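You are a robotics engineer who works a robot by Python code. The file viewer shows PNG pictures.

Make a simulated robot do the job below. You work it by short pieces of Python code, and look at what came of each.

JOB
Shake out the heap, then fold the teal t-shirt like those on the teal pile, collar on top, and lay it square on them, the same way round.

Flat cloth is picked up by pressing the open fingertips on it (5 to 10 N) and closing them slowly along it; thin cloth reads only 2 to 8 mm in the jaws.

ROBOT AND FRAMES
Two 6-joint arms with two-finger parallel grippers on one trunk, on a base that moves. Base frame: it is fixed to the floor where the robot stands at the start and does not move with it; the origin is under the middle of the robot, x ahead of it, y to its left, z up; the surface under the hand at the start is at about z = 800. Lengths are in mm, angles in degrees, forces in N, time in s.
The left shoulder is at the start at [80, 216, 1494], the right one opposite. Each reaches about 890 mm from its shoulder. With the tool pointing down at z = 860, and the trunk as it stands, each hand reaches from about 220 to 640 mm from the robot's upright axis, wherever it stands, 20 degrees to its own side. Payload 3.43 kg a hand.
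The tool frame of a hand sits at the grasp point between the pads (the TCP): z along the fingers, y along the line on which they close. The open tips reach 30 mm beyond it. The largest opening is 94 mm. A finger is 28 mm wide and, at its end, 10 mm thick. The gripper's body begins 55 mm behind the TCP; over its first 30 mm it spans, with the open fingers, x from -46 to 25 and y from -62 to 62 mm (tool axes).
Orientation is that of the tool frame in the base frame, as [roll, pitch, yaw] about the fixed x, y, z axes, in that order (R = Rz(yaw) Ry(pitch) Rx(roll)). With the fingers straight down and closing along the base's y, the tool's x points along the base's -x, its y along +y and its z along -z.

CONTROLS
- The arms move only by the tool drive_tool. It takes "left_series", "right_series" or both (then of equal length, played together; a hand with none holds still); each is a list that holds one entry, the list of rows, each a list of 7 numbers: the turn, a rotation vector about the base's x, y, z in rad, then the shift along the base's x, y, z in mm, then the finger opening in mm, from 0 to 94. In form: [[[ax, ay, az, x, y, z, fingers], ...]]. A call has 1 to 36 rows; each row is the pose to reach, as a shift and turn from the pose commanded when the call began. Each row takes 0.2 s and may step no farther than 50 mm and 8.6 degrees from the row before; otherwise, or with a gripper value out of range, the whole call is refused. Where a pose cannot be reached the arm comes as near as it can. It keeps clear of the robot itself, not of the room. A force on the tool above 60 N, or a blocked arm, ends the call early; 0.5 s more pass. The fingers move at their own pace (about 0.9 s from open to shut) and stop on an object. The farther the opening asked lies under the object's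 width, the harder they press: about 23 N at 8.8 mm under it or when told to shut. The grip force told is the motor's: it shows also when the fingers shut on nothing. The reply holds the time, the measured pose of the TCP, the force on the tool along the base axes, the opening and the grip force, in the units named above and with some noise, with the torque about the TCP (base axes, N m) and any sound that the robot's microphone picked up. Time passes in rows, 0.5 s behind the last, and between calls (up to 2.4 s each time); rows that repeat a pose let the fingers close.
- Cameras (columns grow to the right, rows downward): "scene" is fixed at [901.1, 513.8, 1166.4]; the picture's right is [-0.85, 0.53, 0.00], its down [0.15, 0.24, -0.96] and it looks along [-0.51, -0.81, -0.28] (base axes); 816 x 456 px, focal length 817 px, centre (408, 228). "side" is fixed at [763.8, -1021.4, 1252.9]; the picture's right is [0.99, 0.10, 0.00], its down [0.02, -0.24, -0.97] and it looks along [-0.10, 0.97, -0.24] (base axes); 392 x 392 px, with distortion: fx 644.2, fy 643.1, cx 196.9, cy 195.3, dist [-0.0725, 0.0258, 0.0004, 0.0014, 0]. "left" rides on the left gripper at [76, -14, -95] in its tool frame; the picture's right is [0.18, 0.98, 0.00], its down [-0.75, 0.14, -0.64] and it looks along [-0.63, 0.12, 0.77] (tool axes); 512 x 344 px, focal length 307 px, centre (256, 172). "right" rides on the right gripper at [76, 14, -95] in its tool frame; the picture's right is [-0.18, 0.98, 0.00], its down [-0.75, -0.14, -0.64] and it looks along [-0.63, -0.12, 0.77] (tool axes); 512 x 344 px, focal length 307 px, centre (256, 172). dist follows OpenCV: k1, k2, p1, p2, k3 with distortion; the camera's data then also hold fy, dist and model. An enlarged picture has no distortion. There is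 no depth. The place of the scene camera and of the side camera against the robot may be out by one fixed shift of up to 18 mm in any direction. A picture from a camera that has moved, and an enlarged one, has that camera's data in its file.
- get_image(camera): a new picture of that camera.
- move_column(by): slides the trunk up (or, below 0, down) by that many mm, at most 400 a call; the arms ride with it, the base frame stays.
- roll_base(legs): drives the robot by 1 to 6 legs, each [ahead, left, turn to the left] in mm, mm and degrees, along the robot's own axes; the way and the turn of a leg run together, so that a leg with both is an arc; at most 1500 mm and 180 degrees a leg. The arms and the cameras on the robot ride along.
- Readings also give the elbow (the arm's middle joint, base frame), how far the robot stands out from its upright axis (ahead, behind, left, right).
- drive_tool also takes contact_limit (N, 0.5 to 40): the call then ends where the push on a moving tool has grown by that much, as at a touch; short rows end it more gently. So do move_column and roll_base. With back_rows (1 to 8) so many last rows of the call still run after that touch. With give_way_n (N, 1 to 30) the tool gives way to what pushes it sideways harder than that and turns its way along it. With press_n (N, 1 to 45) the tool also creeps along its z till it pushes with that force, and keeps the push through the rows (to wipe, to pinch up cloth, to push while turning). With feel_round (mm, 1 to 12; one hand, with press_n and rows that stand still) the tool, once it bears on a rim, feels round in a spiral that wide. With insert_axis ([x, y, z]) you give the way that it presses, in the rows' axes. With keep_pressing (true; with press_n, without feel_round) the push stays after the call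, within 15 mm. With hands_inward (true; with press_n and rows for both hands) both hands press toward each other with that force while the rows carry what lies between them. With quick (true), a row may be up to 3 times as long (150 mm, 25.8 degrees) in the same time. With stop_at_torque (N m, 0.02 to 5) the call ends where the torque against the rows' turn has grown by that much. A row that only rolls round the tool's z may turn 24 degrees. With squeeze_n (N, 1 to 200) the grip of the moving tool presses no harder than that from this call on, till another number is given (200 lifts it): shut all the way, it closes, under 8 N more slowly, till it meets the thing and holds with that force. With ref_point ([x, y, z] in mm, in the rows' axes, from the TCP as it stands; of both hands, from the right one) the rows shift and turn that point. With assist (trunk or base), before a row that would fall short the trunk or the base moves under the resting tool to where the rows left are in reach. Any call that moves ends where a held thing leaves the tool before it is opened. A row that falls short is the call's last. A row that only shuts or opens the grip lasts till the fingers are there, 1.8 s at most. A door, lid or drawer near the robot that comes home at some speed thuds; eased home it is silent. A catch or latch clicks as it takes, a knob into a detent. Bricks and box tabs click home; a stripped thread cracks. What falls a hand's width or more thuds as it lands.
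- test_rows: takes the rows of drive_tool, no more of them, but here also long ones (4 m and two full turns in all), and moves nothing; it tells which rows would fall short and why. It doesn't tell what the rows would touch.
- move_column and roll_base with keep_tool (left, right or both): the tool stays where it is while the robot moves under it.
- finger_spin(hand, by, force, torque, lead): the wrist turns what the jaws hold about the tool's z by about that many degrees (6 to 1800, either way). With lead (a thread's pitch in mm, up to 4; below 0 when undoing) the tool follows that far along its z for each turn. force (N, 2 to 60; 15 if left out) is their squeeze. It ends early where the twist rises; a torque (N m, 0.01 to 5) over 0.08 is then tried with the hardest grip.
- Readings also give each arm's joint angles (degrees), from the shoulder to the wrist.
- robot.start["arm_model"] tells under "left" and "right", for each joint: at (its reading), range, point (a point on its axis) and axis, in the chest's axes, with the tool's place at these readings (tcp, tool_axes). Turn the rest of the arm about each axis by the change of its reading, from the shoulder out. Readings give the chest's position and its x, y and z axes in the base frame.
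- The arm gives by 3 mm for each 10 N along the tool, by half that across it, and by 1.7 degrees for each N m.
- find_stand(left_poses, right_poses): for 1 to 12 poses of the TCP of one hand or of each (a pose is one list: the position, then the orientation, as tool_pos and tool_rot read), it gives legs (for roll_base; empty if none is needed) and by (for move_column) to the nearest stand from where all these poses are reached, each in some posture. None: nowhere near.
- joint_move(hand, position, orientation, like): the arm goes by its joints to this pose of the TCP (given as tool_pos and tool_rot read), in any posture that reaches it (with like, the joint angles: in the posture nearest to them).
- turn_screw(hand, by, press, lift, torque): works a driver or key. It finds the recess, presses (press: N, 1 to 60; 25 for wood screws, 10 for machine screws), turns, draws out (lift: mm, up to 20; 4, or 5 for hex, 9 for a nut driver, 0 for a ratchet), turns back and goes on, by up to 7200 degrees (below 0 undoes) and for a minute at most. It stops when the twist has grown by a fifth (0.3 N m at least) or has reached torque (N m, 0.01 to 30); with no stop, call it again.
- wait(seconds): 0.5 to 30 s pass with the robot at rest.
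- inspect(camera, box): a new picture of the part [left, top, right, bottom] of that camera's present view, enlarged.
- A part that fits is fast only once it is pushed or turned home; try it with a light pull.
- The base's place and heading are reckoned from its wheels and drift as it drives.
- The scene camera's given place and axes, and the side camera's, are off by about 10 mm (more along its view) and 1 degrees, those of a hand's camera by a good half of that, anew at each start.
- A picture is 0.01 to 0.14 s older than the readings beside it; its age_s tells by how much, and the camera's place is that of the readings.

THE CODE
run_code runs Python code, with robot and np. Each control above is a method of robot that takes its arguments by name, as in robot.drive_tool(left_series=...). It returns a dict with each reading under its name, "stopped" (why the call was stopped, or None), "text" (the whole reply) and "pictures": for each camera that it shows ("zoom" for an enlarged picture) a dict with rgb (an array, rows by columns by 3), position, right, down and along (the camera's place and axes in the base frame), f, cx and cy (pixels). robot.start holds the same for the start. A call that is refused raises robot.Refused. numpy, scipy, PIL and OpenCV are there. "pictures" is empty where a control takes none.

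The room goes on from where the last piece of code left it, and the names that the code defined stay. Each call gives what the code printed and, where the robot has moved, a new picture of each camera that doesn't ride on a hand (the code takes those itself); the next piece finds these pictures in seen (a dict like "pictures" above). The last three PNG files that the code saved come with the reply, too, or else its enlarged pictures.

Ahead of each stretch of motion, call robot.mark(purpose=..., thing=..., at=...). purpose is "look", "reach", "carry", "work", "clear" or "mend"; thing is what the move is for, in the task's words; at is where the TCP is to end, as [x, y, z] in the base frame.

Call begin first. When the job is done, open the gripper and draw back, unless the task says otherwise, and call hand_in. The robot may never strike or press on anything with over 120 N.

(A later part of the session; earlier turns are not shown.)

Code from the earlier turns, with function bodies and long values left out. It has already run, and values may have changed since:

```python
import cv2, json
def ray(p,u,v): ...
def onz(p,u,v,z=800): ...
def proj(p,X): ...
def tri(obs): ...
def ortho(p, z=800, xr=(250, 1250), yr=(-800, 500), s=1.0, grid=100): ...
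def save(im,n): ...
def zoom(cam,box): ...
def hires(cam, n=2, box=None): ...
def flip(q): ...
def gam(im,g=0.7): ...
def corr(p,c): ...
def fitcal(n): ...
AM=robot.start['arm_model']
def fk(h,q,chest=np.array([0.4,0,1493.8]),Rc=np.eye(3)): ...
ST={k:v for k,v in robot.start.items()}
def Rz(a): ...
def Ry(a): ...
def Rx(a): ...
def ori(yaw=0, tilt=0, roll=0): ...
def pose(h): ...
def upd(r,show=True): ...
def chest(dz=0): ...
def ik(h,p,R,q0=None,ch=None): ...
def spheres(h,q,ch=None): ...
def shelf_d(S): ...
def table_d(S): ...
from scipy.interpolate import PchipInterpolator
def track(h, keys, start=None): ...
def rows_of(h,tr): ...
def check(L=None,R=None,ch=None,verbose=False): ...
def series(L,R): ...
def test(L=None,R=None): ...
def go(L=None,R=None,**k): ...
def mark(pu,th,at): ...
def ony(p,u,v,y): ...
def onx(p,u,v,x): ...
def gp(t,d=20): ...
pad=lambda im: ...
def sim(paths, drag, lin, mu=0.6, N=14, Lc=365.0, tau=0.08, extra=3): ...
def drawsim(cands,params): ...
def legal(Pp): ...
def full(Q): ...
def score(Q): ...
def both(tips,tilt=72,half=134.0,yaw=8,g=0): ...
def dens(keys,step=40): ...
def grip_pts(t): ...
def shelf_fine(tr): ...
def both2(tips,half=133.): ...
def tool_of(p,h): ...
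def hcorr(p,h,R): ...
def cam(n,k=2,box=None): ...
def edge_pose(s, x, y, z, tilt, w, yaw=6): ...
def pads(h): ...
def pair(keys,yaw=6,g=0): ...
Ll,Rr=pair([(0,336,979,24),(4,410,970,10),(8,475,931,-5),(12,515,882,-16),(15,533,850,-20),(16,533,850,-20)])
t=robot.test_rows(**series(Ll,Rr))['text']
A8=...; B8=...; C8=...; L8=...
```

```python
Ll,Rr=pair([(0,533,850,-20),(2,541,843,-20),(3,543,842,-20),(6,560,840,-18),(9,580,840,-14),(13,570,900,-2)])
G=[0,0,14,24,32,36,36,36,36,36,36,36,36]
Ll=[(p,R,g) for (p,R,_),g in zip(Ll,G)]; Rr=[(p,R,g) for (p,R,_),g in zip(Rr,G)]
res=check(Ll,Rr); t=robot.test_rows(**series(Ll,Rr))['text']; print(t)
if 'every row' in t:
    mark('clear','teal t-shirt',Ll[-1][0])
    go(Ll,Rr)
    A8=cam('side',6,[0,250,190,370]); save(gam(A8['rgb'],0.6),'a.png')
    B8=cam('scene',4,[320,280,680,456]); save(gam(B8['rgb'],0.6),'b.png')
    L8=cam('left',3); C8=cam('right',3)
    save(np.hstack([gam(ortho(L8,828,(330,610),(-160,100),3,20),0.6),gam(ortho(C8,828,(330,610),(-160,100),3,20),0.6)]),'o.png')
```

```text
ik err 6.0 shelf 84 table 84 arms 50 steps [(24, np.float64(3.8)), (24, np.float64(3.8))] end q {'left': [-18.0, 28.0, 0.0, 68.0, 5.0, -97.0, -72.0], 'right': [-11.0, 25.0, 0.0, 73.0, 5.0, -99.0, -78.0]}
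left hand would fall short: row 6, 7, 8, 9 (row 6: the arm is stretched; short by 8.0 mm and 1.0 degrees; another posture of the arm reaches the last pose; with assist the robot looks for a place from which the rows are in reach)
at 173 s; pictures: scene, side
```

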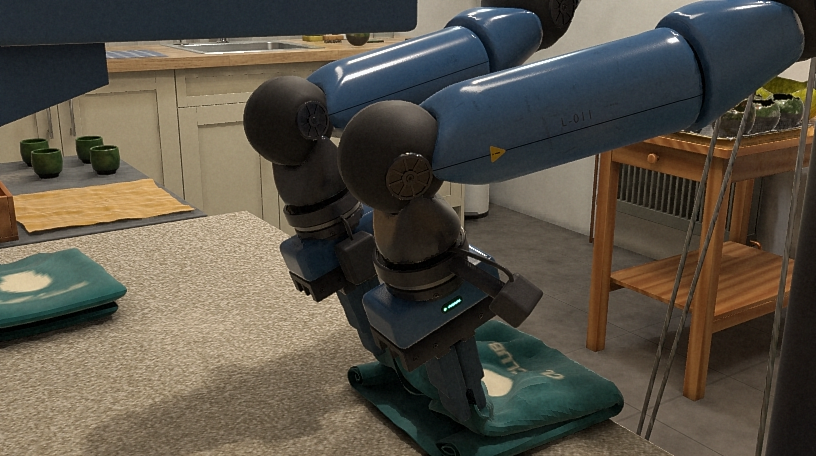

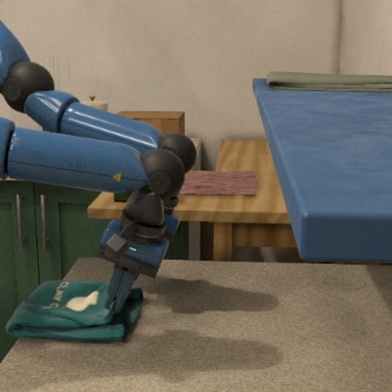

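```python
Ll,Rr=pair([(0,533,850,-20),(2,540,844,-18),(3,542,843,-17),(6,559,841,-11),(9,578,840,-4),(13,566,900,4)])
Ll=[(p,R,g) for (p,R,_),g in zip(Ll,G)]; Rr=[(p,R,g) for (p,R,_),g in zip(Rr,G)]
res=check(Ll,Rr); t=robot.test_rows(**series(Ll,Rr))['text']; print(t)
if 'every row' in t:
    mark('clear','teal t-shirt',Ll[-1][0])
    go(Ll,Rr)
    A8=cam('side',6,[0,250,190,370]); save(gam(A8['rgb'],0.6),'a.png')
    B8=cam('scene',4,[320,280,680,456]); save(gam(B8['rgb'],0.6),'b.png')
    L8=cam('left',3); C8=cam('right',3)
    save(np.hstack([gam(ortho(L8,828,(330,610),(-160,100),3,20),0.6),gam(ortho(C8,828,(330,610),(-160,100),3,20),0.6)]),'o.png')
```

```text
ik err 0.0 shelf 100 table 89 arms 50 steps [(24, np.float64(2.4)), (24, np.float64(2.4))] end q {'left': [-19.0, 23.0, 0.0, 76.0, 3.0, -94.0, -71.0], 'right': [-12.0, 20.0, 0.0, 80.0, 4.0, -96.0, -78.0]}
every row is in reach
t 178.9 stopped: None {}
  left [564.8, 40.1, 928.9] [176.4, 4.5, 90.0] F [-1.0, 0.1, 0.2] w 35.6 0.1 q [-18.7, 23.4, 0.0, 75.6, 3.1, -94.2, -70.8]
  right [563.9, -100.5, 929.5] [-176.2, 4.6, -89.6] F [-0.3, -1.1, -0.5] w 35.8 0.0 q [-11.9, 20.4, 0.0, 80.3, 3.7, -96.0, -77.8]
at 179 s; pictures: scene, side, a.png, b.png, o.png
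```

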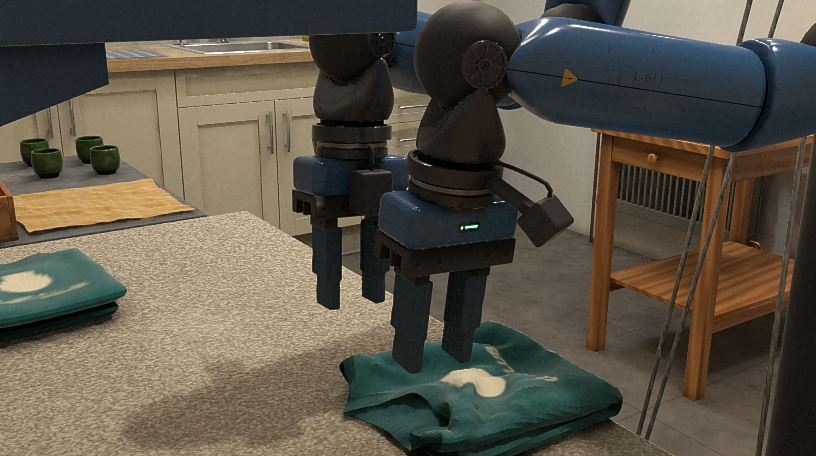

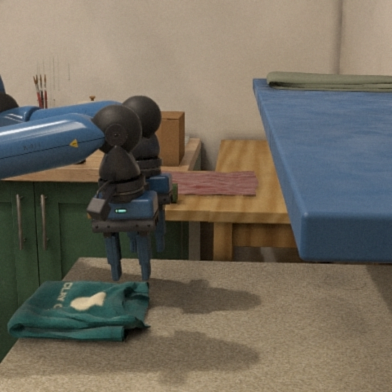

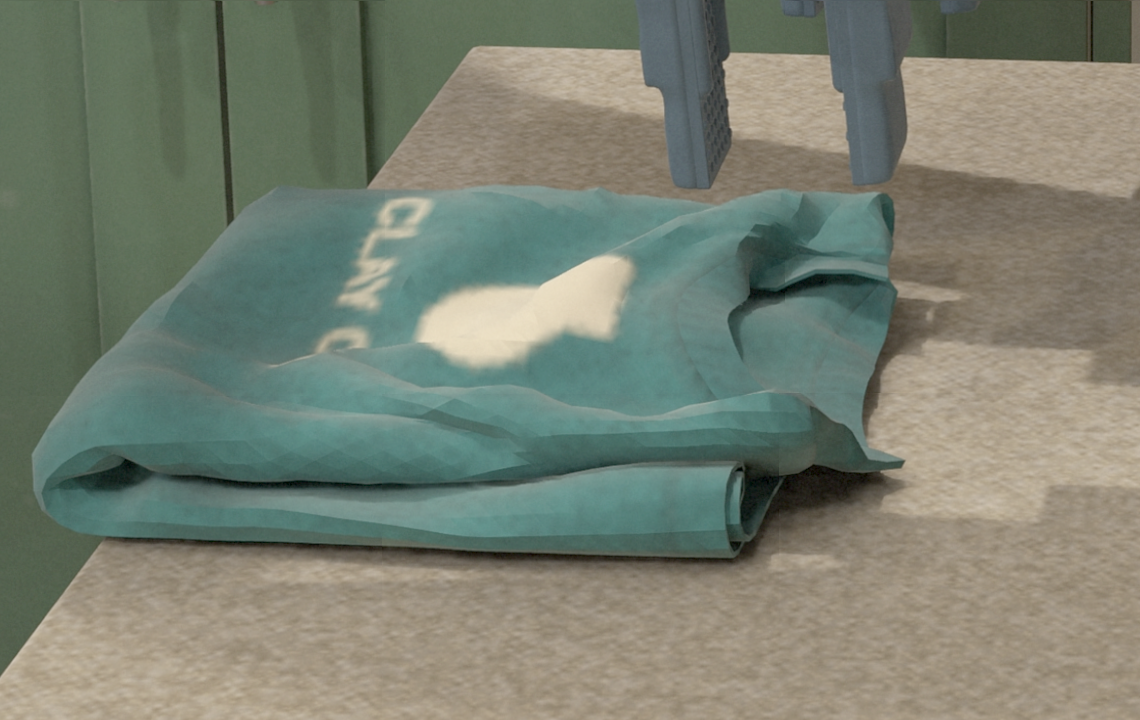

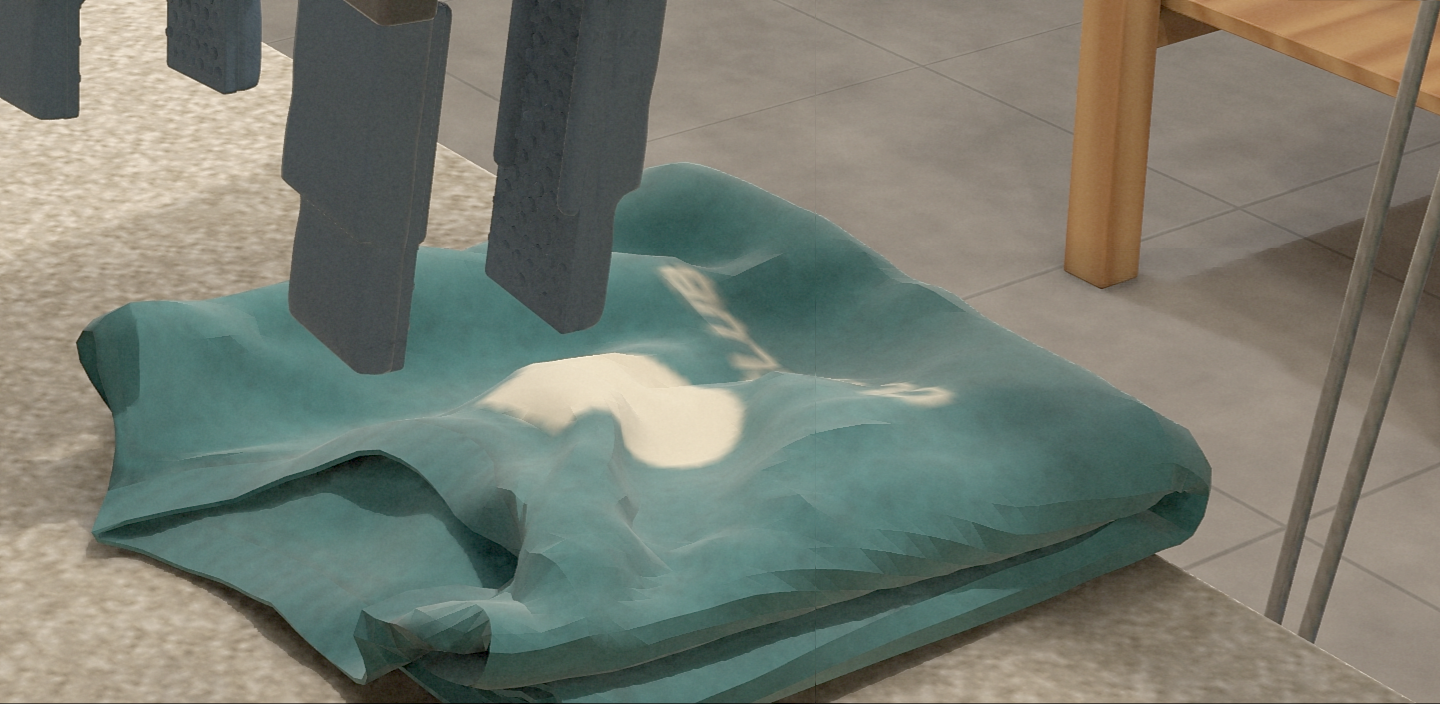

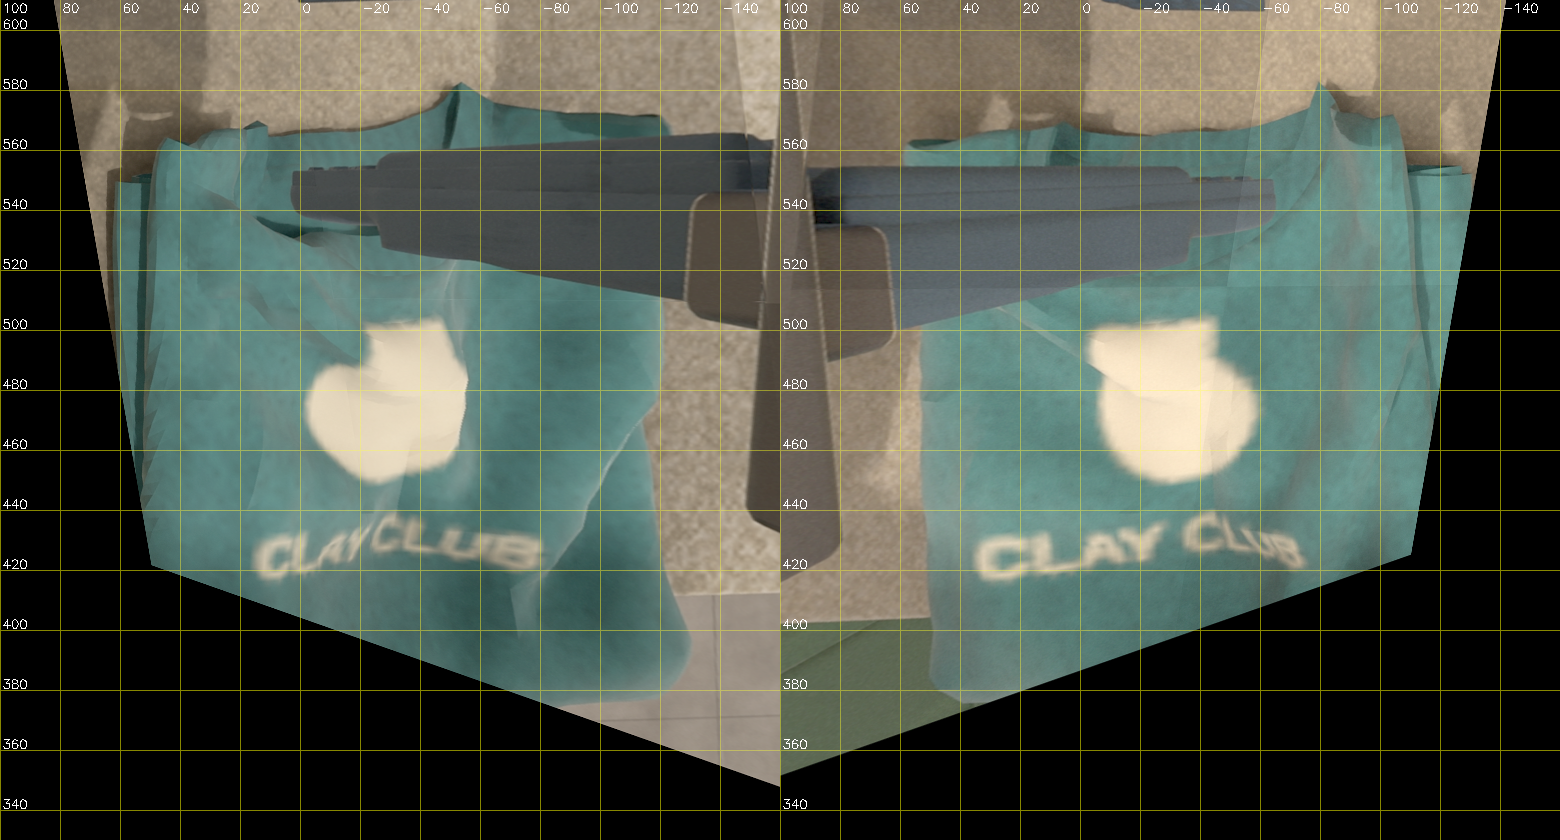

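```python
SPL={'left':-8,'right':18}; HV=62
def hand(h,G,psi,t):
    s=1 if h=='left' else -1
    Rm=Rz(psi)@Ry(-(t-60))@ori(SPL[h],60,-s*90)
    tip=np.array(G,float)+Rz(psi)@np.array([0,s*HV,0.])
    return tip-30*Rm[:,2],Rm
def carry(keys,g=0):
    k=np.array(keys,float); K=PchipInterpolator(k[:,0],k[:,1:])(np.arange(1,int(k[-1,0])+1))
    return [[hand(h,r[:3],r[3],r[4])+(g,) for r in K] for h in('left','right')]
poses=[((811,-590,1015),-82.5,75),((800,-510,985),-82.5,68),((788,-422,852),-82.5,58),((783,-380,865),-82.5,58)]
out=[]
for bx,by,hd,cz in [(bx,by,hd,cz) for bx in(130,170) for by in(-120,-220,-320) for hd in(-15,-30,-42) for cz in (1250,)]:
    ch=(np.array([bx,by,cz],float),Rz(hd)); q={'left':[0,40,0,60,-50,-60,-30],'right':[0,40,0,60,70,-80,-170]}
    q={'left':np.array([0,40,0,60,50,-60,-120.]),'right':np.array([0,40,0,60,-70,-80,-30.])}
    m=[]
    for G_,ps,t in poses:
        S={};e=0
        for h in q:
            q[h],er=ik(h,*hand(h,G_,ps,t),q[h],ch); e=max(e,er); S[h]=spheres(h,q[h],ch)
        d=(np.linalg.norm(S['left'][:,None,:3]-S['right'][None,:,:3],axis=2)-S['left'][:,None,3]-S['right'][None,:,3]).min()
        m.append((e,-min(shelf_d(S['left']),shelf_d(S['right'])),-d,-min(q['left'][3],q['right'][3]),max(abs(q['left'][5]),abs(q['right'][5]))))
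    print(bx,by,hd,cz,np.max(m,0).round(),q['left'].round(),q['right'].round())
```

```text
130 -120 -15 1250 [ 70.   0.  -8. -18.  90.] [  -8.   53.    0.   31.   57.  -68. -172.] [-31.  25.   0.  81. -57. -90. -18.]
130 -120 -30 1250 [ 21. -13.  -2. -24.  85.] [  10.   39.    0.   58.   55.  -77. -164.] [-44.  36.   0.  63. -57. -85. -13.]
130 -120 -42 1250 [  0. -22.   2. -43.  83.] [  25.   31.    0.   71.   55.  -83. -161.] [-54.  46.   0.  45. -57. -79.  -7.]
130 -220 -15 1250 [ 28. -10.  20. -26.  97.] [   1.   45.    0.   46.   57.  -80. -172.] [-41.  32.   0.  70. -59. -97.  -9.]
130 -220 -30 1250 [  0. -22.  23. -46.  90.] [  20.   33.    0.   67.   57.  -87. -166.] [-54.  43.   0.  50. -58. -90.  -3.]
130 -220 -42 1250 [  0. -22.  26. -19.  93.] [  35.   27.    0.   77.   58.  -93. -164.] [-63.  59.   0.  19. -59. -79.   9.]
130 -320 -15 1250 [ 10. -21.  53. -36. 100.] [  11.   40.    0.   56.   57.  -90. -172.] [ -50.   42.    0.   51.  -58. -100.    3.]
130 -320 -30 1250 [  6. -22.  46. -12.  97.] [  30.   32.    0.   70.   59.  -97. -170.] [-62.  62.   0.  12. -58. -86.  17.]
130 -320 -42 1250 [ 32. -22.  28. -12. 102.] [  47.   27.    0.   78.   60. -102. -170.] [-71.  63.   0.  12. -58. -81.  15.]
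170 -120 -15 1250 [ 42.  -7. -12. -20.  93.] [  -9.   43.    0.   49.   55.  -72. -165.] [-33.  19.   0.  90. -57. -93. -20.]
170 -120 -30 1250 [  0. -22. -11. -34.  89.] [   8.   31.    0.   71.   54.  -79. -158.] [-45.  28.   0.  76. -57. -89. -17.]
170 -120 -42 1250 [  0. -22.  -8. -59.  84.] [  23.   25.    0.   82.   54.  -84. -156.] [-55.  36.   0.  62. -56. -83. -13.]
170 -220 -15 1250 [  1. -21.  13. -31. 100.] [   1.   36.    0.   63.   56.  -83. -165.] [ -43.   25.    0.   80.  -60. -100.  -11.]
170 -220 -30 1250 [  0. -22.  13. -62.  94.] [  19.   26.    0.   79.   56.  -89. -161.] [-55.  35.   0.  65. -58. -94.  -8.]
170 -220 -42 1250 [  0. -22.  16. -50.  94.] [  35.   21.    0.   87.   58.  -94. -161.] [-64.  43.   0.  50. -58. -88.  -3.]
170 -320 -15 1250 [  0. -22.  41. -56. 105.] [  11.   33.    0.   68.   58.  -93. -168.] [ -53.   35.    0.   64.  -59. -105.   -1.]
170 -320 -30 1250 [  0. -22.  37. -43.  99.] [  30.   25.    0.   82.   59.  -99. -166.] [-64.  47.   0.  43. -58. -97.   5.]
170 -320 -42 1250 [  5. -22.  37. -12. 104.] [  47.   21.    0.   88.   61. -104. -167.] [-73.  62.   0.  12. -58. -85.  16.]
at 179 s; pictures: none, as the robot has not moved
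```

```python
YS=-30; W=62
def lowedge(x,z,w=W): return (x+w/2*0.5,YS,z+w/2*0.866)
DZ=1250-ST['chest position'][2]; print(DZ)
G0=np.array(lowedge(343,790))
Ll=track('left',[(10,*hand('left',G0-[0,0,DZ],0,60),W)]); Rr=track('right',[(10,*hand('right',G0-[0,0,DZ],0,60),W)])
res=check(Ll,Rr); t=robot.test_rows(**series(Ll,Rr))['text']; print(t)
La,Ra=carry([(0,*G0,0,60),(3,*lowedge(370,811.5),0,60),(6,*lowedge(393,811.5),0,60),(10,440,YS,920,0,60),(15,545,YS,1020,0,60)])
res=check(La,Ra,ch=chest(DZ),verbose=True)
```

```text
-187.79999999999995
ik err 0.0 shelf 177 table 163 arms 51 steps [(25, np.float64(5.7)), (25, np.float64(5.8))] end q {'left': [-64.0, -29.0, 0.0, 129.0, -51.0, -67.0, -28.0], 'right': [-36.0, -42.0, 0.0, 135.0, -26.0, -37.0, -60.0]}
left hand would fall short: row 10 (row 10: the arm would meet the robot's body; short by 5.0 mm and 1.0 degrees; no clear posture reaches the last pose from here; it does with the base -71.0 mm ahead and 71.0 to the left; it does with the tool turned by [2.0, 15.0, 0.0] degrees about the base axes; with assist the robot looks for a place from which the rows are in reach)
0 [  0. 476. 999.  62.] [-61. -29.   0. 131. -49. -66. -31.] [-33. -41.   0. 136. -21. -38. -66.]
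1 [  0. 464. 999.  62.] [-59. -28.   0. 132. -47. -66. -35.] [-31. -39.   0. 137. -17. -40. -70.]
2 [  0. 455. 999.  62.] [-56. -27.   0. 132. -46. -65. -37.] [-29. -38.   0. 137. -14. -41. -74.]
3 [  0. 449. 999.  62.] [-54. -26.   0. 131. -44. -64. -39.] [-27. -36.   0. 137. -12. -41. -76.]
4 [  0. 442.  98.  62.] [-53. -25.   0. 131. -43. -63. -40.] [-26. -35.   0. 136. -10. -42. -79.]
5 [  0. 436.  98.  62.] [-51. -24.   0. 130. -42. -62. -42.] [-24. -34.   0. 135.  -8. -42. -81.]
6 [  0. 425.  89.  62.] [-49. -23.   0. 131. -40. -62. -45.] [-23. -32.   0. 136.  -6. -44. -83.]
7 [  0. 408. 111.  62.] [-48. -21.   0. 134. -38. -65. -49.] [-22. -31.   0. 139.  -5. -49. -85.]
8 [  0. 389. 137.  62.] [-46. -19.   0. 137. -35. -69. -54.] [-21. -28.   0. 143.  -3. -55. -86.]
9 [  0. 370. 102.  62.] [-45. -16.   0. 140. -33. -73. -59.] [-20. -24.   0. 145.  -2. -61. -88.]
10 [  0. 349. 122.  62.] [-42. -12.   0. 141. -30. -76. -63.] [-19. -20.   0. 147.  -1. -67. -89.]
11 [  0. 325. 142.  62.] [-39.  -8.   0. 141. -27. -79. -67.] [-17. -14.   0. 147.   1. -73. -91.]
12 [  0. 299. 162.  62.] [-36.  -2.   0. 140. -25. -82. -71.] [-16.  -8.   0. 146.   2. -78. -92.]
13 [  0. 269. 182.  62.] [-33.   3.   0. 139. -22. -85. -75.] [-14.  -1.   0. 144.   3. -83. -92.]
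14 [  0. 238. 202.  62.] [-31.   9.   0. 136. -19. -87. -77.] [-13.   6.   0. 141.   5. -87. -93.]
ik err 0.0 shelf 238 table 89 arms 62 steps [(239, np.float64(56.8)), (237, np.float64(58.2))] end q {'left': [-31.0, 9.0, 0.0, 136.0, -19.0, -87.0, -77.0], 'right': [-13.0, 6.0, 0.0, 141.0, 5.0, -87.0, -93.0]}
at 179 s; pictures: scene, side
```

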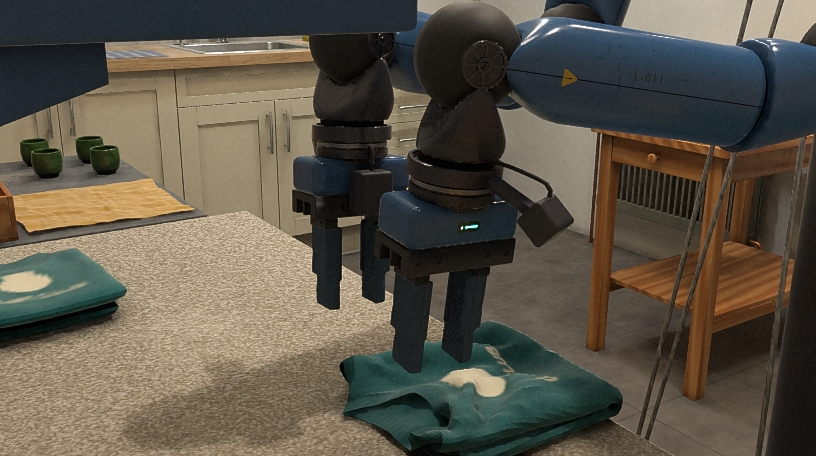

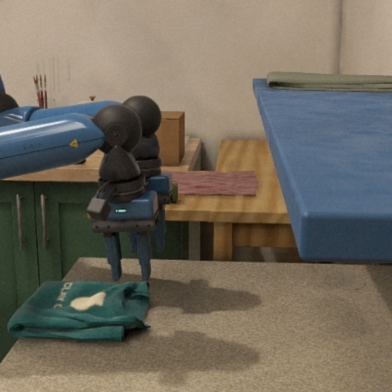

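```python
print(ST.keys() if hasattr(ST,'keys') else ST)
p=robot.get_image(camera='scene')['pictures']['scene']
q=robot.get_image(camera='side')['pictures']['side']
from PIL import Image
Image.fromarray(p['rgb']).save('a.png'); Image.fromarray(q['rgb']).resize((784,784)).save('b.png')
```

```text
dict_keys(['stopped', 'text', 'clock', 'left_tool_pos', 'left_tool_rot', 'left_contact_force', 'left_torque', 'left_gripper_width', 'left_grasp_force', 'left_joint angles', 'left_elbow', 'right_tool_pos', 'right_tool_rot', 'right_contact_force', 'right_torque', 'right_gripper_width', 'right_grasp_force', 'right_joint angles', 'right_elbow', 'trunk travel left (down, up)', 'robot x, y, heading', 'stands out', 'chest position', 'chest axes', 'pictures', 'arm_model', "left joints allow a turn about the tool's z of", "right joints allow a turn about the tool's z of", 'left_mean force', 'right_mean force'])
at 179 s; pictures: a.png, b.png
```

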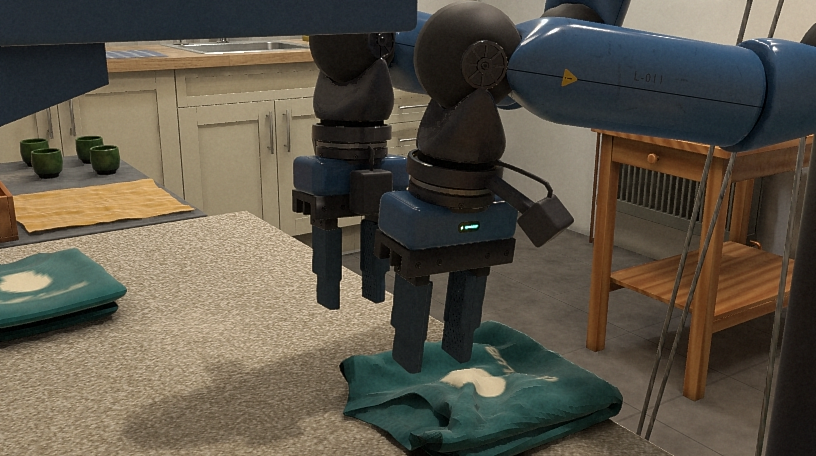

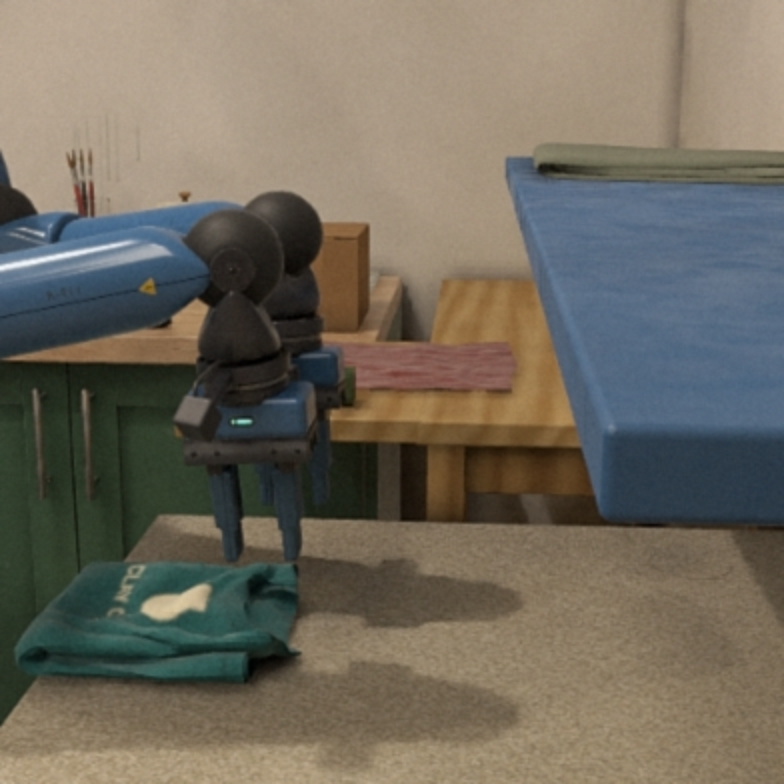

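```python
a=robot.inspect(camera='scene',box=[320,290,640,456])['pictures']['zoom']['rgb']
b=robot.inspect(camera='side',box=[0,250,170,360])['pictures']['zoom']['rgb']
c=robot.inspect(camera='scene',box=[0,225,200,360])['pictures']['zoom']['rgb']
for n,im in zip('abc',(a,b,c)):
    print(im.shape); Image.fromarray((255*(im/255.)**0.7).astype(np.uint8)).save(n+'.png')
print({k:ST[k] for k in ST if k not in('text','pictures','arm_model')})
```

```text
(456, 816, 3)
(392, 392, 3)
(456, 816, 3)
{'stopped': None, 'clock': 178.9, 'left_tool_pos': [564.8, 40.1, 928.9], 'left_tool_rot': [176.4, 4.5, 90.0], 'left_contact_force': [-1.0, 0.1, 0.2], 'left_torque': [-0.1, -0.16, 0.06], 'left_gripper_width': 35.6, 'left_grasp_force': 0.1, 'left_joint angles': [-18.7, 23.4, 0.0, 75.6, 3.1, -94.2, -70.8], 'left_elbow': [249.0, 158.0, 1120.0], 'right_tool_pos': [563.9, -100.5, 929.5], 'right_tool_rot': [-176.2, 4.6, -89.6], 'right_contact_force': [-0.3, -1.1, -0.5], 'right_torque': [0.22, 0.13, 0.13], 'right_gripper_width': 35.8, 'right_grasp_force': 0.0, 'right_joint angles': [-11.9, 20.4, 0.0, 80.3, 3.7, -96.0, -77.8], 'right_elbow': [238.0, -182.0, 1111.0], 'trunk travel left (down, up)': [-769.0, 71.0], 'robot x, y, heading': [0.4, -0.9, -0.1], 'stands out': [610.0, 330.0, 300.0, 300.0], 'chest position': [0.9, 0.0, 1437.8], 'chest axes': [[1.0, 0.0, -0.0007], [0.0, 1.0, 0.0], [0.0007, 0.0, 1.0]], "left joints allow a turn about the tool's z of": [100.0, -240.0], "right joints allow a turn about the tool's z of": [250.0, -90.0], 'left_mean force': [-0.04, 2.91, -0.45], 'right_mean force': [-1.76, 0.13, 0.7]}
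at 179 s; pictures: a.png, b.png, c.png
```

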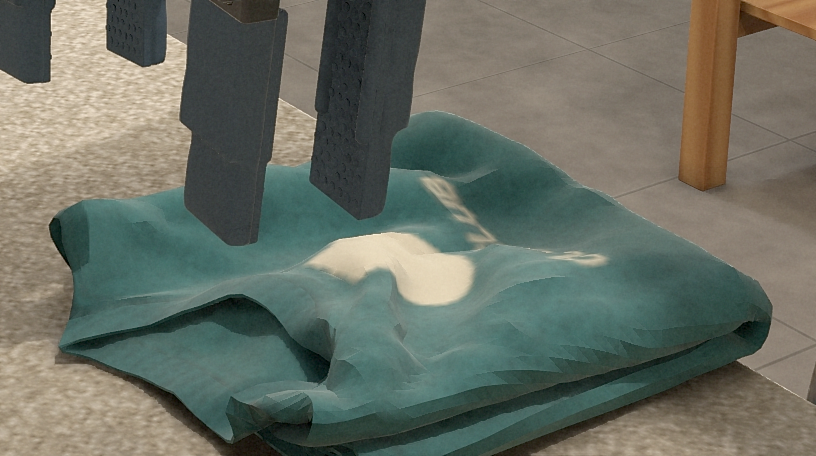

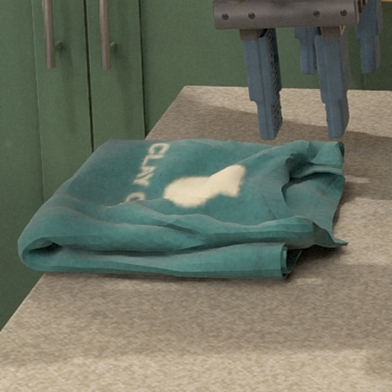

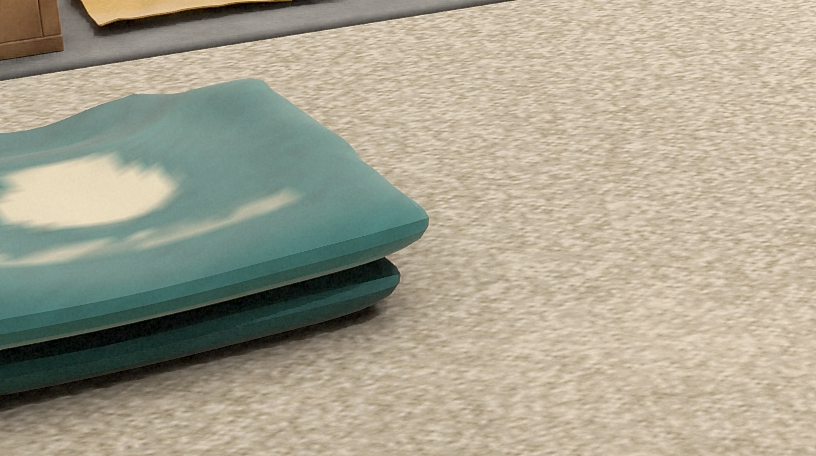

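```python
print(SPL,HV,W,YS)
def cur_key():
    return None
def approach(dz=0,t=60,x0=345,z0=790):
    G0=np.array(lowedge(x0,z0))+[0,0,dz]
    out=[]
    for h in('left','right'):
        p1,R1=hand(h,G0+[0,0,0],0,t)
        pm,Rm=hand(h,np.array([400,YS,915.+dz]),0,48)
        pn,Rn=hand(h,G0+[-3,0,45],0,t-2)
        out.append(track(h,[(7,pm,Rm,W),(10,pn,Rn,W),(12,p1,R1,W)]))
    return out
for dz in (0,40,90,130):
    L,R=approach(dz)
    print('--- chest',1438-dz)
    check(L,R)
    test(L,R)
```

```text
{'left': -8, 'right': 18} 62 62 -30
--- chest 1438
ik err 0.0 shelf 190 table 131 arms 52 steps [(34, np.float64(6.4)), (33, np.float64(6.7))] end q {'left': [-63.0, -23.0, 0.0, 90.0, -69.0, -50.0, 5.0], 'right': [-35.0, -32.0, 0.0, 95.0, -74.0, -15.0, -7.0]}
left hand would fall short: row 10, 11, 12 (row 10: the arm would meet the robot's body; short by 3.0 mm and 0.0 degrees; no clear posture reaches the last pose from here; it does with the base -71.0 mm ahead and 71.0 to the left; it does with the tool turned by [2.0, 15.0, 0.0] degrees about the base axes; with assist the robot looks for a place from which the rows are in reach)
--- chest 1398
ik err 0.0 shelf 189 table 170 arms 52 steps [(38, np.float64(6.4)), (37, np.float64(6.7))] end q {'left': [-63.0, -25.0, 0.0, 100.0, -64.0, -52.0, -3.0], 'right': [-35.0, -35.0, 0.0, 105.0, -55.0, -18.0, -28.0]}
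left hand would fall short: row 10, 11, 12 (row 10: the arm would meet the robot's body; short by 3.0 mm and 0.0 degrees; no clear posture reaches the last pose from here; it does with the base -71.0 mm ahead and 71.0 to the left; it does with the tool turned by [2.0, 15.0, 0.0] degrees about the base axes; with assist the robot looks for a place from which the rows are in reach)
--- chest 1348
ik err 0.0 shelf 187 table 185 arms 52 steps [(47, np.float64(6.4)), (46, np.float64(6.7))] end q {'left': [-63.0, -28.0, 0.0, 111.0, -59.0, -56.0, -12.0], 'right': [-35.0, -38.0, 0.0, 116.0, -40.0, -23.0, -44.0]}
left hand would fall short: row 10, 11, 12 (row 10: the arm would meet the robot's body; short by 3.0 mm and 0.0 degrees; no clear posture reaches the last pose from here; it does with the base -71.0 mm ahead and 71.0 to the left; it does with the tool turned by [2.0, 15.0, 0.0] degrees about the base axes; with assist the robot looks for a place from which the rows are in reach)
--- chest 1308
ik err 0.0 shelf 183 table 195 arms 52 steps [(54, np.float64(6.4)), (53, np.float64(6.7))] end q {'left': [-63.0, -29.0, 0.0, 119.0, -55.0, -60.0, -19.0], 'right': [-35.0, -40.0, 0.0, 124.0, -32.0, -28.0, -52.0]}
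left hand would fall short: row 10, 11, 12 (row 10: the arm would meet the robot's body; short by 3.0 mm and 0.0 degrees; no clear posture reaches the last pose from here; it does with the base -71.0 mm ahead and 71.0 to the left; it does with the tool turned by [2.0, 15.0, 0.0] degrees about the base axes; with assist the robot looks for a place from which the rows are in reach)
at 179 s; pictures: scene, side
```

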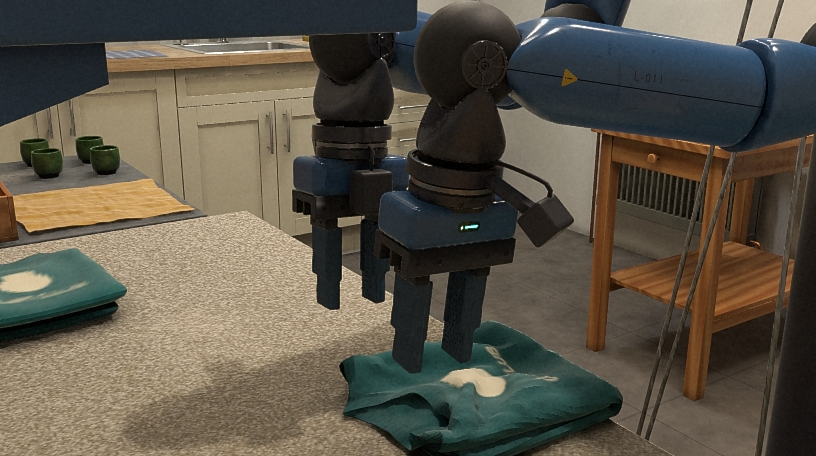

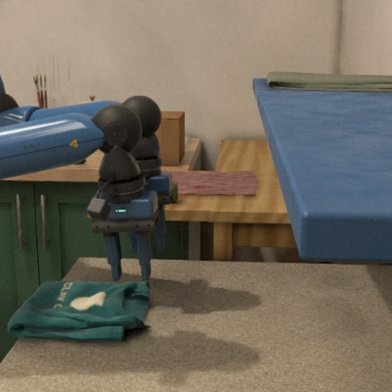

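```python
def chx(x,y,hd,z): return np.array([x,y,z],float),Rz(hd)
def lowe(x,z,t,w=W): return np.array([x+w/2*np.cos(np.radians(t)),YS,z+w/2*np.sin(np.radians(t))])
def chain(keys,ch,q0):
    L,R=carry(keys); q={h:np.array(q0[h],float) for h in q0}; res=[];Q=[]
    for a,b in zip(L,R):
        S={};e=0
        for h,t in(('left',a),('right',b)):
            q[h],er=ik(h,t[0],t[1],q[h],ch); e=max(e,er); S[h]=spheres(h,q[h],ch)
        d=(np.linalg.norm(S['left'][:,None,:3]-S['right'][None,:,:3],axis=2)-S['left'][:,None,3]-S['right'][None,:,3]).min()
        res.append((e,min(shelf_d(S['left']),shelf_d(S['right'])),min(table_d(S['left']),table_d(S['right'])),d)); Q.append(np.r_[q['left'],q['right']])
    res=np.array(res);Q=np.array(Q)
    return res,Q,q
print(np.array(AM['left']['range']).T, np.array(AM['right']['range']).T)
q0={'left':[-63,-29,0,119,-55,-60,-19],'right':[-35,-40,0,124,-32,-28,-52]}
for cz in (1250,1275,1300,1330):
    g=lowe(393,811.5,56)
    res,Q,q=chain([(0,*g,0,56),(3,g[0]+45,YS,g[2]+50,0,58),(7,520,YS,985,0,66),(10,560,YS,1020,0,70)],chx(.9,0,0,cz),q0)
    print(cz,'lift',res[:,0].max().round(1),res[:,1:].min(0).round(),'min',Q.min(0).round(),'max',Q.max(0).round())
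    bx,by,hd=155,-110,-38
    G=np.array([bx,by,0])+Rz(hd)@np.array([560,YS,1020.])
    res,Q,q=chain([(0,*G,hd,70),(12,811,-590,1018,-82.5,75),(16,800,-510,985,-82.5,68),(22,788,-422,852,-82.5,58),(25,783,-380,865,-82.5,58)],chx(bx,by,hd,cz),q)
    print('   place',G.round(),res[:,0].max().round(1),res[:,1:].min(0).round(),'min',Q.min(0).round(),'max',Q.max(0).round())
```

```text
[[-107.  -66.    0.    2. -164. -115. -172.]
 [ 107.  124.    0.  147.  164.  115.  172.]] [[-107.  -66.    0.    2. -164. -115. -172.]
 [ 107.  124.    0.  147.  164.  115.  172.]]
1250 lift 0.0 [239.  55.  62.] min [-46. -20.   0. 132. -34. -72. -75. -21. -29.   0. 138.  -2. -70. -96.] max [-31.   4.   0. 137. -23. -66. -51. -13.   0.   0. 142.   4. -52. -86.]
   place [ 578. -478. 1020.] 0.0 [15. 35.  8.] min [ -23.    9.    0.   44.   -9.  -81. -162.  -50.    5.    0.   61.  -63.
  -83.  -89.] max [ 18.  55.   0. 127.  67. -56. -85. -16.  41.   0. 132.  -6. -63. -13.]
1275 lift 0.0 [239.  55.  62.] min [-46. -21.   0. 128. -35. -68. -73. -21. -30.   0. 133.  -3. -64. -96.] max [-31.   1.   0. 134. -24. -62. -48. -13.  -3.   0. 139.   4. -47. -86.]
   place [ 578. -478. 1020.] 0.0 [15. 37.  4.] min [ -23.    6.    0.   39.  -10.  -78. -167.  -50.    2.    0.   56.  -64.
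  -81.  -89.] max [ 18.  55.   0. 124.  69. -53. -84. -16.  40.   0. 130.  -6. -59.  -9.]
1300 lift 0.0 [239.  55.  62.] min [-46. -22.   0. 124. -37. -63. -70. -21. -30.   0. 129.  -3. -59. -97.] max [-31.  -1.   0. 131. -25. -58. -45. -13.  -6.   0. 136.   4. -43. -85.]
   place [ 578. -478. 1020.] 2.3 [15. 37.  1.] min [ -23.    4.    0.   35.  -10.  -76. -172.  -50.   -0.    0.   50.  -66.
  -78.  -88.] max [ 18.  55.   0. 122.  72. -49. -83. -16.  40.   0. 127.  -7. -55.  -5.]
1330 lift 0.0 [239.  55.  62.] min [-46. -22.   0. 119. -39. -58. -67. -21. -30.   0. 124.  -3. -53. -97.] max [-31.  -4.   0. 127. -27. -54. -41. -13.  -8.   0. 132.   5. -37. -85.]
   place [ 578. -478. 1020.] 14.2 [ 9. 37.  1.] min [ -23.    2.    0.   36.  -11.  -73. -172.  -50.   -3.    0.   41.  -68.
  -75.  -87.] max [ 18.  52.   0. 119.  72. -45. -82. -16.  39.   0. 124.  -7. -50.   1.]
at 179 s; pictures: none, as the robot has not moved
```

```python
import time,itertools
t0=time.time()
qs={'left':[-23,10,0,125,-9,-80,-85],'right':[-16,5,0,130,-6,-65,-89]}
out=[]
for bx,by,hd,cz in itertools.product((150,170),(-60,-110,-160,-210),(-28,-38,-48,-58),(1210,1250)):
    G=np.array([bx,by,0])+Rz(hd)@np.array([560,YS,1020.])
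    res,Q,q=chain([(0,*G,hd,70),(3,811,-590,1018,-82.5,75),(4,800,-510,985,-82.5,68),(6,788,-422,852,-82.5,58),(7,783,-380,865,-82.5,58)],chx(bx,by,hd,cz),qs)
    rg=np.array(AM['left']['range']); rg=np.r_[rg,rg]; idx=[0,1,3,4,5,6,7,8,10,11,12,13]
    mj=min((Q-rg[:,0])[:,idx].min(),(rg[:,1]-Q)[:,idx].min())
    out.append((bx,by,hd,cz,res[:,0].max().round(1),*res[:,1:].min(0).round(),round(mj)))
for o in out:
    if o[4]<.5: print([float(v) for v in o])
print(time.time()-t0)
```

```text
[150.0, -60.0, -38.0, 1210.0, 0.0, 17.0, 37.0, 26.0, 0.0]
[150.0, -60.0, -48.0, 1210.0, 0.0, 17.0, 37.0, 23.0, 18.0]
[150.0, -60.0, -48.0, 1250.0, 0.0, 17.0, 37.0, 15.0, 11.0]
[150.0, -60.0, -58.0, 1210.0, 0.0, 17.0, 25.0, 19.0, 20.0]
[150.0, -110.0, -38.0, 1210.0, 0.0, 17.0, 37.0, 16.0, 15.0]
[150.0, -110.0, -38.0, 1250.0, 0.0, 17.0, 37.0, 7.0, 8.0]
[150.0, -110.0, -48.0, 1210.0, 0.0, 17.0, 29.0, 14.0, 19.0]
[150.0, -110.0, -48.0, 1250.0, 0.0, 17.0, 37.0, 3.0, 13.0]
[150.0, -110.0, -58.0, 1210.0, 0.0, 17.0, 17.0, 9.0, 19.0]
[150.0, -160.0, -28.0, 1210.0, 0.0, 17.0, 37.0, 6.0, 10.0]
[150.0, -160.0, -28.0, 1250.0, 0.0, 17.0, 37.0, -3.0, 3.0]
[150.0, -160.0, -38.0, 1210.0, 0.0, 17.0, 33.0, 6.0, 16.0]
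[150.0, -160.0, -38.0, 1250.0, 0.0, 17.0, 37.0, -5.0, 11.0]
[150.0, -160.0, -48.0, 1210.0, 0.0, 17.0, 21.0, 4.0, 17.0]
[150.0, -160.0, -48.0, 1250.0, 0.0, 17.0, 37.0, -9.0, 12.0]
[150.0, -160.0, -58.0, 1210.0, 0.0, 17.0, 16.0, -0.0, 17.0]
[150.0, -210.0, -28.0, 1210.0, 0.0, 17.0, 37.0, -4.0, 13.0]
[150.0, -210.0, -28.0, 1250.0, 0.0, 17.0, 37.0, -15.0, 7.0]
[150.0, -210.0, -38.0, 1210.0, 0.0, 17.0, 24.0, -3.0, 15.0]
[150.0, -210.0, -38.0, 1250.0, 0.0, 17.0, 37.0, -17.0, 9.0]
[150.0, -210.0, -48.0, 1210.0, 0.0, 17.0, 19.0, -5.0, 15.0]
[150.0, -210.0, -48.0, 1250.0, 0.0, 17.0, 37.0, -21.0, 10.0]
[170.0, -60.0, -38.0, 1210.0, 0.0, 17.0, 37.0, 31.0, 12.0]
[170.0, -60.0, -38.0, 1250.0, 0.0, 17.0, 37.0, 24.0, 3.0]
[170.0, -60.0, -48.0, 1210.0, 0.0, 17.0, 37.0, 29.0, 22.0]
[170.0, -60.0, -48.0, 1250.0, 0.0, 17.0, 37.0, 20.0, 16.0]
[170.0, -60.0, -58.0, 1210.0, 0.0, 17.0, 23.0, 24.0, 22.0]
[170.0, -60.0, -58.0, 1250.0, 0.0, 17.0, 37.0, 13.0, 17.0]
[170.0, -110.0, -28.0, 1210.0, 0.0, 17.0, 37.0, 21.0, 7.0]
[170.0, -110.0, -38.0, 1210.0, 0.0, 17.0, 37.0, 21.0, 19.0]
[170.0, -110.0, -38.0, 1250.0, 0.0, 17.0, 37.0, 12.0, 13.0]
[170.0, -110.0, -48.0, 1210.0, 0.0, 17.0, 26.0, 19.0, 21.0]
[170.0, -110.0, -48.0, 1250.0, 0.0, 17.0, 37.0, 7.0, 15.0]
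[170.0, -110.0, -58.0, 1210.0, 0.0, 17.0, 15.0, 14.0, 20.0]
[170.0, -110.0, -58.0, 1250.0, 0.0, 17.0, 37.0, 0.0, 15.0]
[170.0, -160.0, -28.0, 1210.0, 0.0, 17.0, 37.0, 11.0, 16.0]
[170.0, -160.0, -28.0, 1250.0, 0.0, 17.0, 37.0, 2.0, 10.0]
[170.0, -160.0, -38.0, 1210.0, 0.0, 17.0, 30.0, 11.0, 18.0]
[170.0, -160.0, -38.0, 1250.0, 0.0, 17.0, 37.0, -0.0, 13.0]
[170.0, -160.0, -48.0, 1210.0, 0.0, 17.0, 18.0, 9.0, 19.0]
[170.0, -160.0, -48.0, 1250.0, 0.0, 17.0, 37.0, -5.0, 14.0]
[170.0, -160.0, -58.0, 1210.0, 0.0, 17.0, 14.0, 2.0, 17.0]
[170.0, -160.0, -58.0, 1250.0, 0.0, 17.0, 37.0, -12.0, 13.0]
[170.0, -210.0, -28.0, 1210.0, 0.0, 17.0, 34.0, 2.0, 15.0]
[170.0, -210.0, -28.0, 1250.0, 0.0, 17.0, 37.0, -10.0, 10.0]
[170.0, -210.0, -38.0, 1210.0, 0.0, 17.0, 21.0, 2.0, 17.0]
[170.0, -210.0, -38.0, 1250.0, 0.0, 17.0, 37.0, -12.0, 11.0]
[170.0, -210.0, -48.0, 1210.0, 0.0, 17.0, 17.0, -0.0, 16.0]
[170.0, -210.0, -48.0, 1250.0, 0.0, 17.0, 37.0, -17.0, 11.0]
[170.0, -210.0, -58.0, 1210.0, 0.0, 17.0, 11.0, -20.0, 12.0]
[170.0, -210.0, -58.0, 1250.0, 0.1, 17.0, 37.0, -22.0, 10.0]
7.8637025356292725
at 179 s; pictures: none, as the robot has not moved
```

```python
W=66; T0=56
def approach(x0=354,z0=797,t=T0):
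    G0=lowe(x0,z0,t,W); out=[]
    for h in('left','right'):
        p1,R1=hand(h,G0,0,t)
        pm,Rm=hand(h,np.array([405,YS,897.]),0,46)
        pn,Rn=hand(h,G0+[0,0,33],0,t-1)
        out.append(track(h,[(7,pm,Rm,W),(9,pn,Rn,W),(11,p1,R1,W)]))
    return out
L,R=approach()
check(L,R,verbose=True); test(L,R)
for tr in (L,R):
    print(np.array([np.r_[(t[0]+30*t[1][:,2]-t[1][:,1]*np.sign(t[1][2,1])*(t[2]/2+10))[[0,2]],(t[0]+30*t[1][:,2]+t[1][:,1]*np.sign(t[1][2,1])*(t[2]/2))[[0,2]]] for t in tr]).round().tolist())
g=lowe(395,811.5,T0,W)
res,Q,q=chain([(0,*g,0,56),(3,g[0]+45,YS,g[2]+50,0,56),(7,520,YS,985,0,58),(10,560,YS,1020,0,60)],chest(),{'left':[-63,-23,0,90,-69,-50,5],'right':[-35,-32,0,95,-74,-15,-7]})
print(np.c_[res,Q].round())
```

```text
0 [  0. 187. 153.  52.] [-21.  15.   0.  87.   1. -92. -70.] [-13.  12.   0.  92.   3. -93. -79.]
1 [  0. 235. 147.  54.] [-23.   8.   0.  96.  -2. -88. -68.] [-14.   4.   0. 101.   3. -88. -80.]
2 [  0. 267. 139.  54.] [-27.   1.   0. 103.  -5. -82. -67.] [-15.  -3.   0. 107.   3. -81. -82.]
3 [  0. 300. 131.  55.] [-30.  -6.   0. 108.  -9. -76. -64.] [-16. -10.   0. 112.   3. -73. -83.]
4 [  0. 332. 122.  57.] [-34. -12.   0. 111. -14. -69. -59.] [-17. -17.   0. 116.   2. -64. -84.]
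5 [  0. 360. 125.  59.] [-39. -17.   0. 113. -21. -61. -53.] [-19. -23.   0. 117.   2. -53. -85.]
6 [  0. 388. 156.  62.] [-45. -21.   0. 113. -30. -55. -43.] [-20. -29.   0. 117.   1. -42. -86.]
7 [  0. 421. 147.  62.] [-51. -24.   0. 110. -42. -52. -29.] [-25. -32.   0. 114.  -7. -31. -77.]
8 [  0. 449. 999.  62.] [-57. -25.   0. 103. -54. -49. -15.] [-29. -34.   0. 107. -24. -21. -60.]
9 [  0. 459. 999.  62.] [-57. -24.   0.  99. -57. -48. -11.] [-29. -32.   0. 103. -30. -18. -54.]
10 [  0. 467. 999.  62.] [-57. -23.   0.  95. -60. -46.  -6.] [-30. -31.   0.  99. -37. -15. -47.]
ik err 0.0 shelf 187 table 122 arms 52 steps [(31, np.float64(6.1)), (31, np.float64(6.4))] end q {'left': [-57.0, -23.0, 0.0, 95.0, -60.0, -46.0, -6.0], 'right': [-30.0, -31.0, 0.0, 99.0, -37.0, -15.0, -47.0]}
every row is in reach
[[509.0, 894.0, 558.0, 903.0], [481.0, 891.0, 534.0, 905.0], [456.0, 887.0, 511.0, 908.0], [433.0, 882.0, 489.0, 912.0], [412.0, 877.0, 468.0, 915.0], [393.0, 872.0, 447.0, 918.0], [375.0, 866.0, 428.0, 921.0], [357.0, 848.0, 405.0, 906.0], [348.0, 822.0, 391.0, 884.0], [348.0, 804.0, 391.0, 867.0], [349.0, 789.0, 391.0, 852.0]]
[[508.0, 895.0, 558.0, 903.0], [481.0, 891.0, 534.0, 906.0], [456.0, 887.0, 511.0, 909.0], [433.0, 882.0, 489.0, 912.0], [412.0, 877.0, 467.0, 915.0], [393.0, 872.0, 447.0, 918.0], [376.0, 866.0, 427.0, 921.0], [357.0, 848.0, 404.0, 906.0], [349.0, 822.0, 391.0, 884.0], [349.0, 804.0, 390.0, 867.0], [349.0, 789.0, 390.0, 852.0]]
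[[  0. 404. 101.  62. -45. -19.   0.  98. -50. -40. -25. -20. -26.   0.
  102.  -4. -20. -84.]
 [  0. 383.  58.  62. -42. -18.   0. 100. -45. -41. -31. -19. -25.   0.
  105.  -0. -24. -88.]
 [  0. 360.  77.  62. -40. -17.   0. 103. -41. -42. -38. -17. -23.   0.
  107.   2. -28. -91.]
 [  0. 336. 100.  62. -38. -16.   0. 106. -36. -44. -44. -16. -22.   0.
  110.   4. -32. -93.]
 [  0. 311. 126.  62. -36. -14.   0. 109. -32. -46. -50. -15. -20.   0.
  113.   5. -37. -94.]
 [  0. 288. 151.  62. -34. -13.   0. 112. -29. -49. -55. -14. -18.   0.
  116.   5. -41. -95.]
 [  0. 268. 170.  62. -33. -11.   0. 113. -27. -51. -58. -14. -15.   0.
  118.   6. -44. -96.]
 [  0. 252. 183.  62. -31.  -9.   0. 114. -25. -52. -61. -13. -13.   0.
  118.   6. -46. -97.]
 [  0. 237. 194.  62. -30.  -7.   0. 114. -24. -52. -63. -12. -11.   0.
  118.   7. -48. -97.]
 [  0. 223. 202.  62. -29.  -5.   0. 113. -23. -52. -64. -12.  -9.   0.
  117.   7. -48. -98.]]
at 179 s; pictures: scene, side
```

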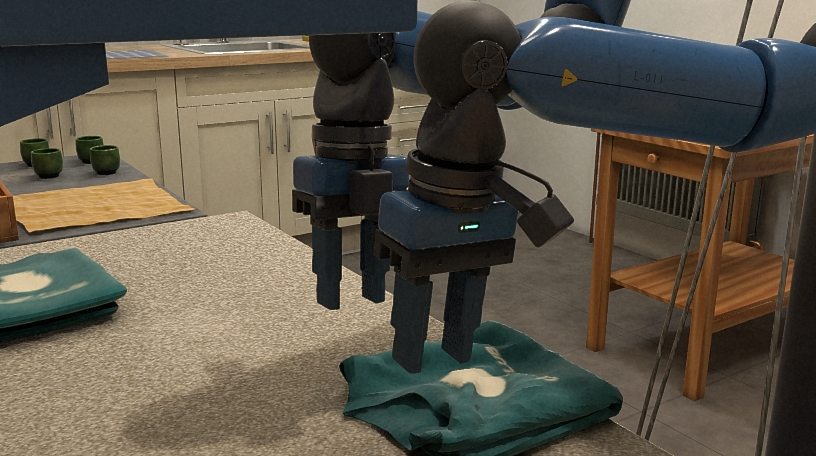

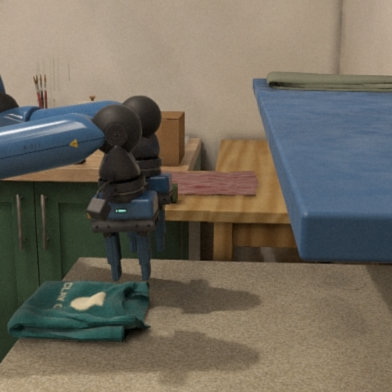

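```python
L,R=approach(354,792)
mark('reach','folded teal t-shirt, corners of its fold',(L[-1][0]+R[-1][0])/2)
r=go(L,R)
for h in('left','right'): print(h,pads(h))
pl=cam('left',2); pr=cam('right',2); ps=cam('side',5,[0,255,110,365])
save(gam(pl['rgb']),'a.png'); save(gam(pr['rgb']),'b.png'); save(gam(ps['rgb']),'c.png')
```

```text
t 181.6 stopped: None {}
  left [346.7, 36.1, 836.2] [124.0, 0.7, 81.8] F [0.4, 1.9, -0.7] w 65.6 0.0 q [-57.3, -22.7, 0.0, 93.7, -60.6, -45.5, -5.6]
  right [349.2, -99.3, 836.4] [-123.9, 1.4, -72.2] F [-3.0, -0.6, 2.3] w 65.6 0.0 q [-29.7, -30.9, 0.0, 98.1, -38.6, -14.7, -44.5]
left (array([389.5,  30.1, 846.6]), array([353.1,  34.6, 792.2]))
right (array([390.4, -86.3, 846.9]), array([355.2, -96.3, 792.5]))
at 182 s; pictures: scene, side, a.png, b.png, c.png
```

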